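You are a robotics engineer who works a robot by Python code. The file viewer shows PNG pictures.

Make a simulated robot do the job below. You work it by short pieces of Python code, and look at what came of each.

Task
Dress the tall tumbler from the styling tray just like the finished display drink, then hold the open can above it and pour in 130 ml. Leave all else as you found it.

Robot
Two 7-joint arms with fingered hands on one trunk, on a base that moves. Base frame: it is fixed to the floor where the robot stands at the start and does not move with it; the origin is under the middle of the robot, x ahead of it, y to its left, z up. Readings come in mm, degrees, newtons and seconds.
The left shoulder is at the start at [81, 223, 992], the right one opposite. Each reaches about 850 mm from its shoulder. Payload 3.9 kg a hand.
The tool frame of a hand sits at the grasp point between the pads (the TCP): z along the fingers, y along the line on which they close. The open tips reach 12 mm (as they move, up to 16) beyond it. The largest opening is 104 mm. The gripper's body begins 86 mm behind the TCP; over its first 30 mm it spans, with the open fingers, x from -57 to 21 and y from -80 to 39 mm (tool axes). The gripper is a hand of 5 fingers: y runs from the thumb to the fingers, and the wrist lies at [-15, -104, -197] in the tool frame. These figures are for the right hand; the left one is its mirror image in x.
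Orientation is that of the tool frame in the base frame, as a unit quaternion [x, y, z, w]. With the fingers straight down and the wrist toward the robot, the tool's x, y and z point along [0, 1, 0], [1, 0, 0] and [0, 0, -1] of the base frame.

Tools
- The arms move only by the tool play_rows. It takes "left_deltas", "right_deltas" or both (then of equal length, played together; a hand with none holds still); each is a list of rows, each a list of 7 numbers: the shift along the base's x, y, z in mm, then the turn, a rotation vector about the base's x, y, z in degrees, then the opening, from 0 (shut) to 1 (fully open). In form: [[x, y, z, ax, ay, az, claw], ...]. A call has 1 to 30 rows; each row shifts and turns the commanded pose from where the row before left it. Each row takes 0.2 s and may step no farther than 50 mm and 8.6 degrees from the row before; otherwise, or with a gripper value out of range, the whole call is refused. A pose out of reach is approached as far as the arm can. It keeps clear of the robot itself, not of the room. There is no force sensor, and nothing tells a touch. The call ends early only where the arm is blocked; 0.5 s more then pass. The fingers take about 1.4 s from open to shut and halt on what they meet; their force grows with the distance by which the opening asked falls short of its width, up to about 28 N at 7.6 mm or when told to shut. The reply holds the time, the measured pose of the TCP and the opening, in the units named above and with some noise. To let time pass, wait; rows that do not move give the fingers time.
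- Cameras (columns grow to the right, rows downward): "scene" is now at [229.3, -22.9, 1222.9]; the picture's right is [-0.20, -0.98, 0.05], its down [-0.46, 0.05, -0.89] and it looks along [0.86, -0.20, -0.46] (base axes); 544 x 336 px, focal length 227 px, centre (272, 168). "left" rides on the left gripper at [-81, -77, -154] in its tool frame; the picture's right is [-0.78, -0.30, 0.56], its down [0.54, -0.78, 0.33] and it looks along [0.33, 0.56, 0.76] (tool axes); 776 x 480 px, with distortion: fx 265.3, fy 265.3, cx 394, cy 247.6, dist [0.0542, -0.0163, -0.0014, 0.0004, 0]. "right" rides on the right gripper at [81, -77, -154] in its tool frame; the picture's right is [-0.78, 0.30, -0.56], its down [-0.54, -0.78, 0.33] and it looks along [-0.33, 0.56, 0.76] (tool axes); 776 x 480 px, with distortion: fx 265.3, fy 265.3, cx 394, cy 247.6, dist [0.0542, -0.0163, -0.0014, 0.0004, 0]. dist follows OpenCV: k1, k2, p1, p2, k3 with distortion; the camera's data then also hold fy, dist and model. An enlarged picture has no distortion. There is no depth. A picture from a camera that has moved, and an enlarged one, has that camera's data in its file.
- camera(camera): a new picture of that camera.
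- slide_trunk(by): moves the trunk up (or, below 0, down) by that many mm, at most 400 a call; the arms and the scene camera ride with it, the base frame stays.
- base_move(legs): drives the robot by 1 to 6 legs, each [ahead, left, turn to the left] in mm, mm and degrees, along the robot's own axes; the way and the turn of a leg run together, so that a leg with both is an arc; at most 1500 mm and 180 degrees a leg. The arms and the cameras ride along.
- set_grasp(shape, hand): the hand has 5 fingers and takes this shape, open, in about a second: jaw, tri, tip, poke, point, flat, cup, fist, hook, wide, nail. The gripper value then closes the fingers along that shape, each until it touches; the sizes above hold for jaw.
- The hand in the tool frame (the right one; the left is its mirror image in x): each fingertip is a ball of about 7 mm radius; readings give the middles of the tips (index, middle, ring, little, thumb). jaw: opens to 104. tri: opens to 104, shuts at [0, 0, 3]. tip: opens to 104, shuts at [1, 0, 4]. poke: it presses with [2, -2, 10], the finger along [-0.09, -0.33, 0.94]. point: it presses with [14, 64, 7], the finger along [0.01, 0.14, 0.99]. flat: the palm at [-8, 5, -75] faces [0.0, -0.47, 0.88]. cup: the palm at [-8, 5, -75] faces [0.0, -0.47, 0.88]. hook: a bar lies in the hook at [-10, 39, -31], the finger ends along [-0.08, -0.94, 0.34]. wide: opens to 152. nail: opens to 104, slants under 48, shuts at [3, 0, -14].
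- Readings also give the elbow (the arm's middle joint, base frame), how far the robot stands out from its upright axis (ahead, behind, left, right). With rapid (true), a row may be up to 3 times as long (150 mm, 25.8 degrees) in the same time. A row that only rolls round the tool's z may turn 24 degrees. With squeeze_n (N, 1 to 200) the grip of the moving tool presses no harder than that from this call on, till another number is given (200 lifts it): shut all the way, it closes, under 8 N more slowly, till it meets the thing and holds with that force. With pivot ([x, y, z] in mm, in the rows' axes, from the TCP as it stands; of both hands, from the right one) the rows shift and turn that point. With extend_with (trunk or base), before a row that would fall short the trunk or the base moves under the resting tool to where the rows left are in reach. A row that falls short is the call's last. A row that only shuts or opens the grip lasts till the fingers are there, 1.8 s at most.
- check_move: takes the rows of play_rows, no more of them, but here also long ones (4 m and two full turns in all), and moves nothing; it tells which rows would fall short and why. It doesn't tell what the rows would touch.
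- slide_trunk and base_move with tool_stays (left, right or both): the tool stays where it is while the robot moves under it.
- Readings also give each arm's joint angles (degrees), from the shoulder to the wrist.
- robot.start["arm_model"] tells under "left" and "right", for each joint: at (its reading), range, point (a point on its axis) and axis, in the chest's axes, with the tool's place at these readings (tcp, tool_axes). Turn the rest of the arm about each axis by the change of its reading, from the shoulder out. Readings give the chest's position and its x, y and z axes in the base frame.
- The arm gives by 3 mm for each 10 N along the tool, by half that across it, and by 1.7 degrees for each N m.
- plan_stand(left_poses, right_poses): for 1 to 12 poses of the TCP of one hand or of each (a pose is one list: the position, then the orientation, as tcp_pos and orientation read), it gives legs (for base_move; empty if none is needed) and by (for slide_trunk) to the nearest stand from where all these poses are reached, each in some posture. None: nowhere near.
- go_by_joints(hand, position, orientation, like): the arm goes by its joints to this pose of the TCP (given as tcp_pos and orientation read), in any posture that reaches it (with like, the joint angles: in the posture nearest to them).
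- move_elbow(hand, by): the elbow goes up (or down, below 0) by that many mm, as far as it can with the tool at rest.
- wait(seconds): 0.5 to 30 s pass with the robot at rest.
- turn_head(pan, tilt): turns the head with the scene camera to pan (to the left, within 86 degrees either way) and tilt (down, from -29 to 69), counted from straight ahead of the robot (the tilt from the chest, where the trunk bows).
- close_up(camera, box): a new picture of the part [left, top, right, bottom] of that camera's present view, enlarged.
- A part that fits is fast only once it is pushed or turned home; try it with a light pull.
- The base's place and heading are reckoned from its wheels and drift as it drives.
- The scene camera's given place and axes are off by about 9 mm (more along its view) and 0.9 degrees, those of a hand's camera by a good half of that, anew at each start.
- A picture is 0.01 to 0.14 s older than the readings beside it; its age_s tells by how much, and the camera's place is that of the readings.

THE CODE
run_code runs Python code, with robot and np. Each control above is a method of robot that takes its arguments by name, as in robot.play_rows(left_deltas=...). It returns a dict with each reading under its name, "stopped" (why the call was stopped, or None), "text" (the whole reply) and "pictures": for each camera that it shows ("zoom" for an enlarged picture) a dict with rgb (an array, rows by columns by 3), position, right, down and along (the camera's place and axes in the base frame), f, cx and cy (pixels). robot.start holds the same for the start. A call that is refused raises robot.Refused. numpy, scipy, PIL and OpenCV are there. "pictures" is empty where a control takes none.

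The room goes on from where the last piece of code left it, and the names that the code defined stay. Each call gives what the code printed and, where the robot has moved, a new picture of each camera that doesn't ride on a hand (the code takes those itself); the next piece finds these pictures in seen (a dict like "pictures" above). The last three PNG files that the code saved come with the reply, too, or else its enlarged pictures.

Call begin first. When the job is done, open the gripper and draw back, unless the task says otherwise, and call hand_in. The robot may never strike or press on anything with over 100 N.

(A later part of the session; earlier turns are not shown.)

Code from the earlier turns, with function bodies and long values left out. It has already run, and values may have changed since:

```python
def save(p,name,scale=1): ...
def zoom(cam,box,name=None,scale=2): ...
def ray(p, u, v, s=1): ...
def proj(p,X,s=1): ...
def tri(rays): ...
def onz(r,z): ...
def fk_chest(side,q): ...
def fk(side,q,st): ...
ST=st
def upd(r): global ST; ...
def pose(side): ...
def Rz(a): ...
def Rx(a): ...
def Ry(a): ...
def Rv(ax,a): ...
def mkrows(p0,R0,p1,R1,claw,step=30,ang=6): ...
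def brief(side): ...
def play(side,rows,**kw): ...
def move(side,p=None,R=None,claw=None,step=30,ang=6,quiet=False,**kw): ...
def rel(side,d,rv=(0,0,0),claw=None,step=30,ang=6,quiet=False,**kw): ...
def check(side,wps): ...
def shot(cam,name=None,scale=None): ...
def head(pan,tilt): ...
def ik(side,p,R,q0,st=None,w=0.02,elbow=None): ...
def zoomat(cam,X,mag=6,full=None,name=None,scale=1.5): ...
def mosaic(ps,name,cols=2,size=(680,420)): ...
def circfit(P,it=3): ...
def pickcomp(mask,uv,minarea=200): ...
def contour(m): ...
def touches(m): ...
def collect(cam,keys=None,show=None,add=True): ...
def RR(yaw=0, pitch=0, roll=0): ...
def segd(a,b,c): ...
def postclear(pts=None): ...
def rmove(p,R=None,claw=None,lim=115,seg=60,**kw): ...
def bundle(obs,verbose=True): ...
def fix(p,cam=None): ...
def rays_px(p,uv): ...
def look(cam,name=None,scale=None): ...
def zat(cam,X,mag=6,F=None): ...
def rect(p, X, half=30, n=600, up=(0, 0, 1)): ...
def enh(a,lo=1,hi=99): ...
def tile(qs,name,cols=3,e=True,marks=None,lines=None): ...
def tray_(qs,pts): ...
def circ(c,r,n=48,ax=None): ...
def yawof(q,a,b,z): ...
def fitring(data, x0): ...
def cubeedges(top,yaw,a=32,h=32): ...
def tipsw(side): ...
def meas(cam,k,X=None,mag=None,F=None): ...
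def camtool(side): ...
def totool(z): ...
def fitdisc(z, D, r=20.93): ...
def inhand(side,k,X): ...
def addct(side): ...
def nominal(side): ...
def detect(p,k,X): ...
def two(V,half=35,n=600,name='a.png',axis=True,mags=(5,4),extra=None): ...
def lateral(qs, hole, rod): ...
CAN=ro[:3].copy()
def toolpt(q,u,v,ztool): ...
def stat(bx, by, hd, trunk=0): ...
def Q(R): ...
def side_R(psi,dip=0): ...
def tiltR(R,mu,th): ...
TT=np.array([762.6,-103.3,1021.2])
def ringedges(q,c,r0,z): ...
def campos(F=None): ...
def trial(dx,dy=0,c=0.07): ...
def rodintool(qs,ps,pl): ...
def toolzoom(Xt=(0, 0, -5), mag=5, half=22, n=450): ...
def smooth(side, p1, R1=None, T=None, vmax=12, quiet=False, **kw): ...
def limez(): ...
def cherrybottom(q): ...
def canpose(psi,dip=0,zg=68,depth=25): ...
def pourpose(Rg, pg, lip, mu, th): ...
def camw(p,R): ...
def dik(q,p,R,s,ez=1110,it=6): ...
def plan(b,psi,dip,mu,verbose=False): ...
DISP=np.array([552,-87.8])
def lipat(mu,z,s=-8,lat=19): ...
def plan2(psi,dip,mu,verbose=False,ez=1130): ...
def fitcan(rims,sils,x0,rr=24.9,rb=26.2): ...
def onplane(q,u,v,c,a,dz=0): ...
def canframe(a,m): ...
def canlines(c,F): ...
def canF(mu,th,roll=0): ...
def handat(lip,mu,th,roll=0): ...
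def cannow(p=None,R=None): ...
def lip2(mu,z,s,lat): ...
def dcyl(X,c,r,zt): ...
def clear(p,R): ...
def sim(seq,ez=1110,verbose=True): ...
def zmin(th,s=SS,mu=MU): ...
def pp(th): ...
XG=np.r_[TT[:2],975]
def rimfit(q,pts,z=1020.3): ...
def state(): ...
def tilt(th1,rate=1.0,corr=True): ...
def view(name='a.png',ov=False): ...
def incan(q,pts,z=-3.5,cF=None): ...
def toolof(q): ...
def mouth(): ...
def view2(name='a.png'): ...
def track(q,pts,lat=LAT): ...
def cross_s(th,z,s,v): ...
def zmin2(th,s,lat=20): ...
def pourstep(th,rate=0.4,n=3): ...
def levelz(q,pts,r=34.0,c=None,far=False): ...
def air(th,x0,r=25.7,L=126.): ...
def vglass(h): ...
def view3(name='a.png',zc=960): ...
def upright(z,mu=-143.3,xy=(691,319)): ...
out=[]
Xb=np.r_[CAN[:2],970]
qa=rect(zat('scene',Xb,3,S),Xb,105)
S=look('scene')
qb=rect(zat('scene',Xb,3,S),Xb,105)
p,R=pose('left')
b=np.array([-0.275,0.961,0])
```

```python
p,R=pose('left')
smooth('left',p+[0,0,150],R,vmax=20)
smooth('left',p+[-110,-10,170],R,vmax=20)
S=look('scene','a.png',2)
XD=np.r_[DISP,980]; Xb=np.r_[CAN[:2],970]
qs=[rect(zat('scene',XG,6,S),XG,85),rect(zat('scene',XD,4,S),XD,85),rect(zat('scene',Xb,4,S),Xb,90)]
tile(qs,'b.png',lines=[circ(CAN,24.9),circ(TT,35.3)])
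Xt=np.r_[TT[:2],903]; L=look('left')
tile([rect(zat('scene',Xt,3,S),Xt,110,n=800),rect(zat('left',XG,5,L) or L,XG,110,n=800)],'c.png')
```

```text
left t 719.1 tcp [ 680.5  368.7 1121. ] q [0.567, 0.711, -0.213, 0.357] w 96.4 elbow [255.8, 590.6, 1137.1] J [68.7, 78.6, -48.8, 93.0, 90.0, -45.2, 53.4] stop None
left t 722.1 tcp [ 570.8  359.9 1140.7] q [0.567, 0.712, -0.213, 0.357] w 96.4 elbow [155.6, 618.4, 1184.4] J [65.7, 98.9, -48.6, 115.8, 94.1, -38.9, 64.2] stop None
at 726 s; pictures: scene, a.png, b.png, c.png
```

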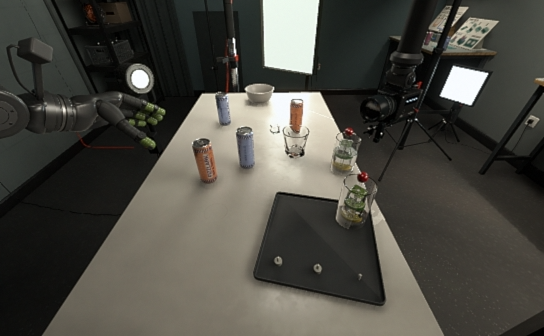

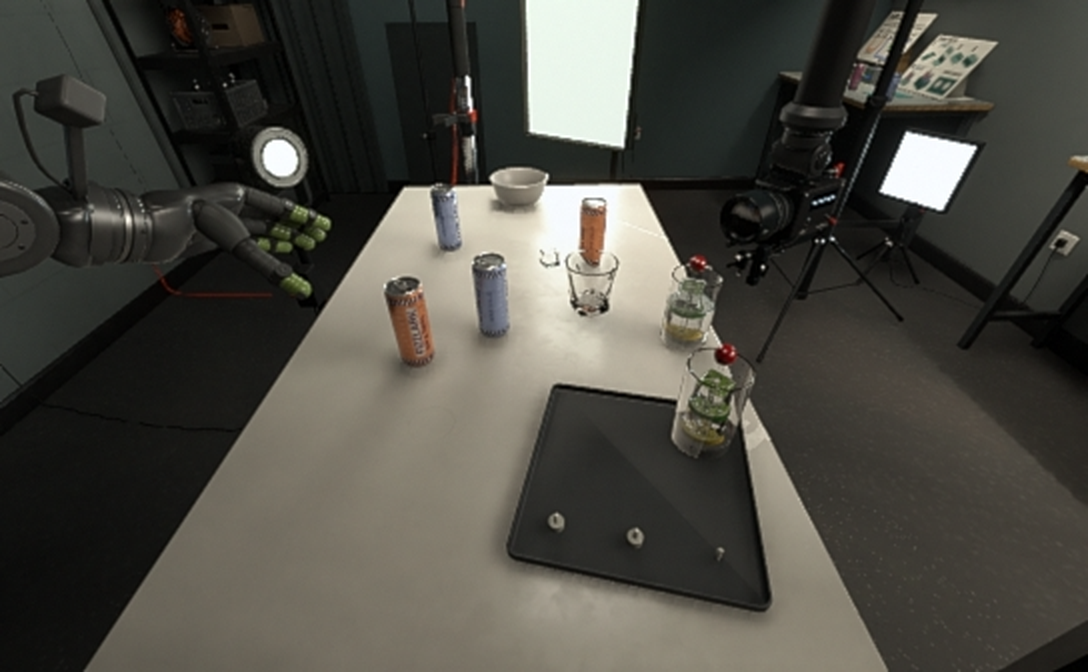

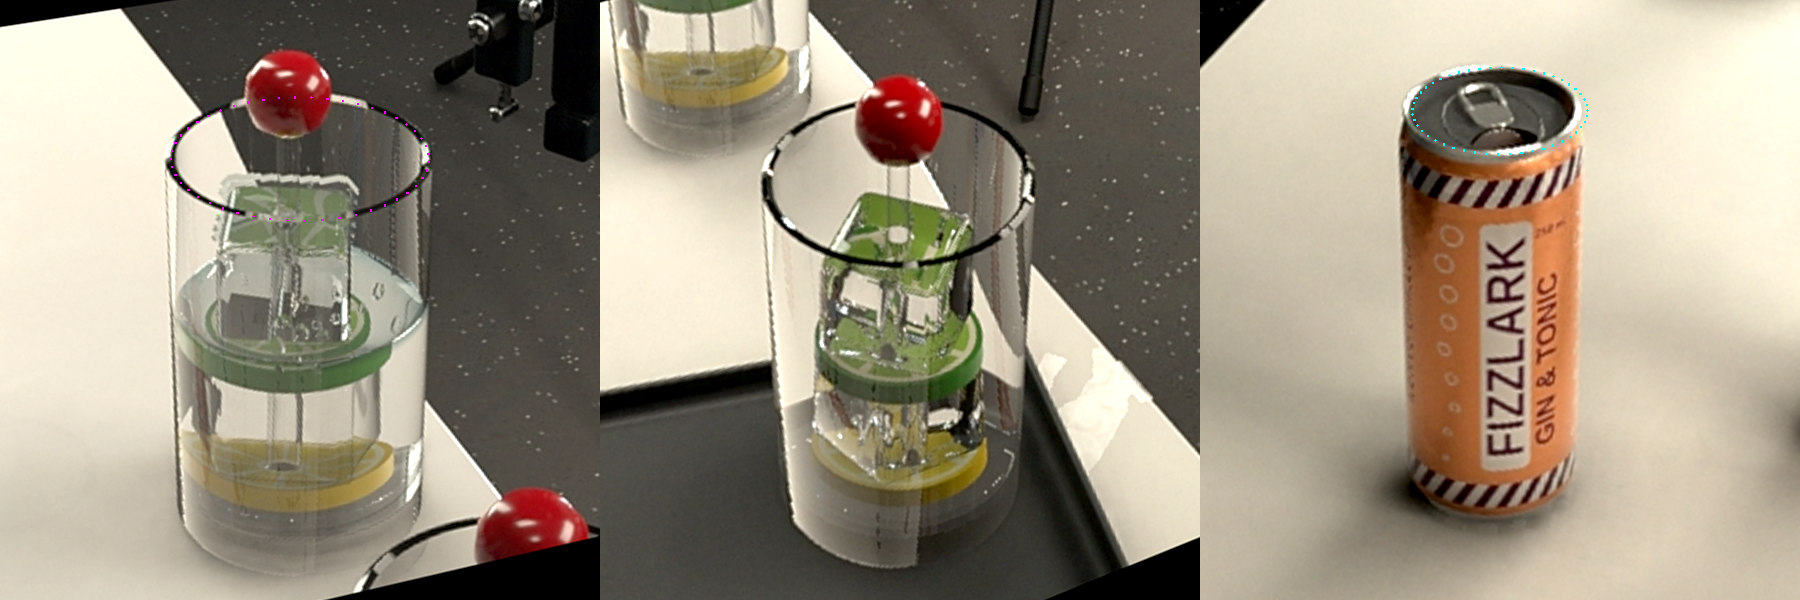

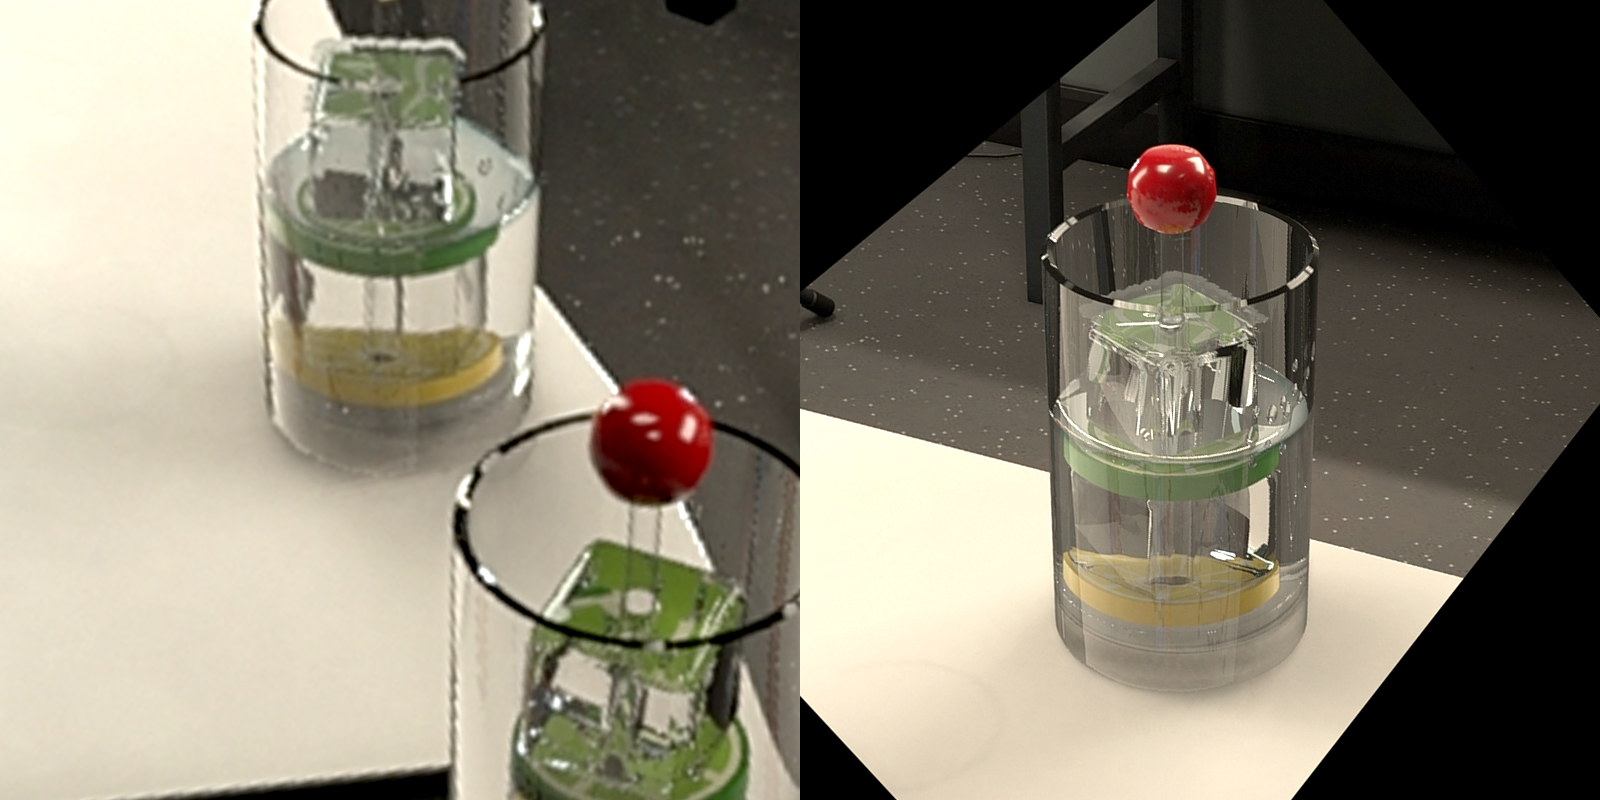

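Request:
hand_in()

```text
Handed in.
```

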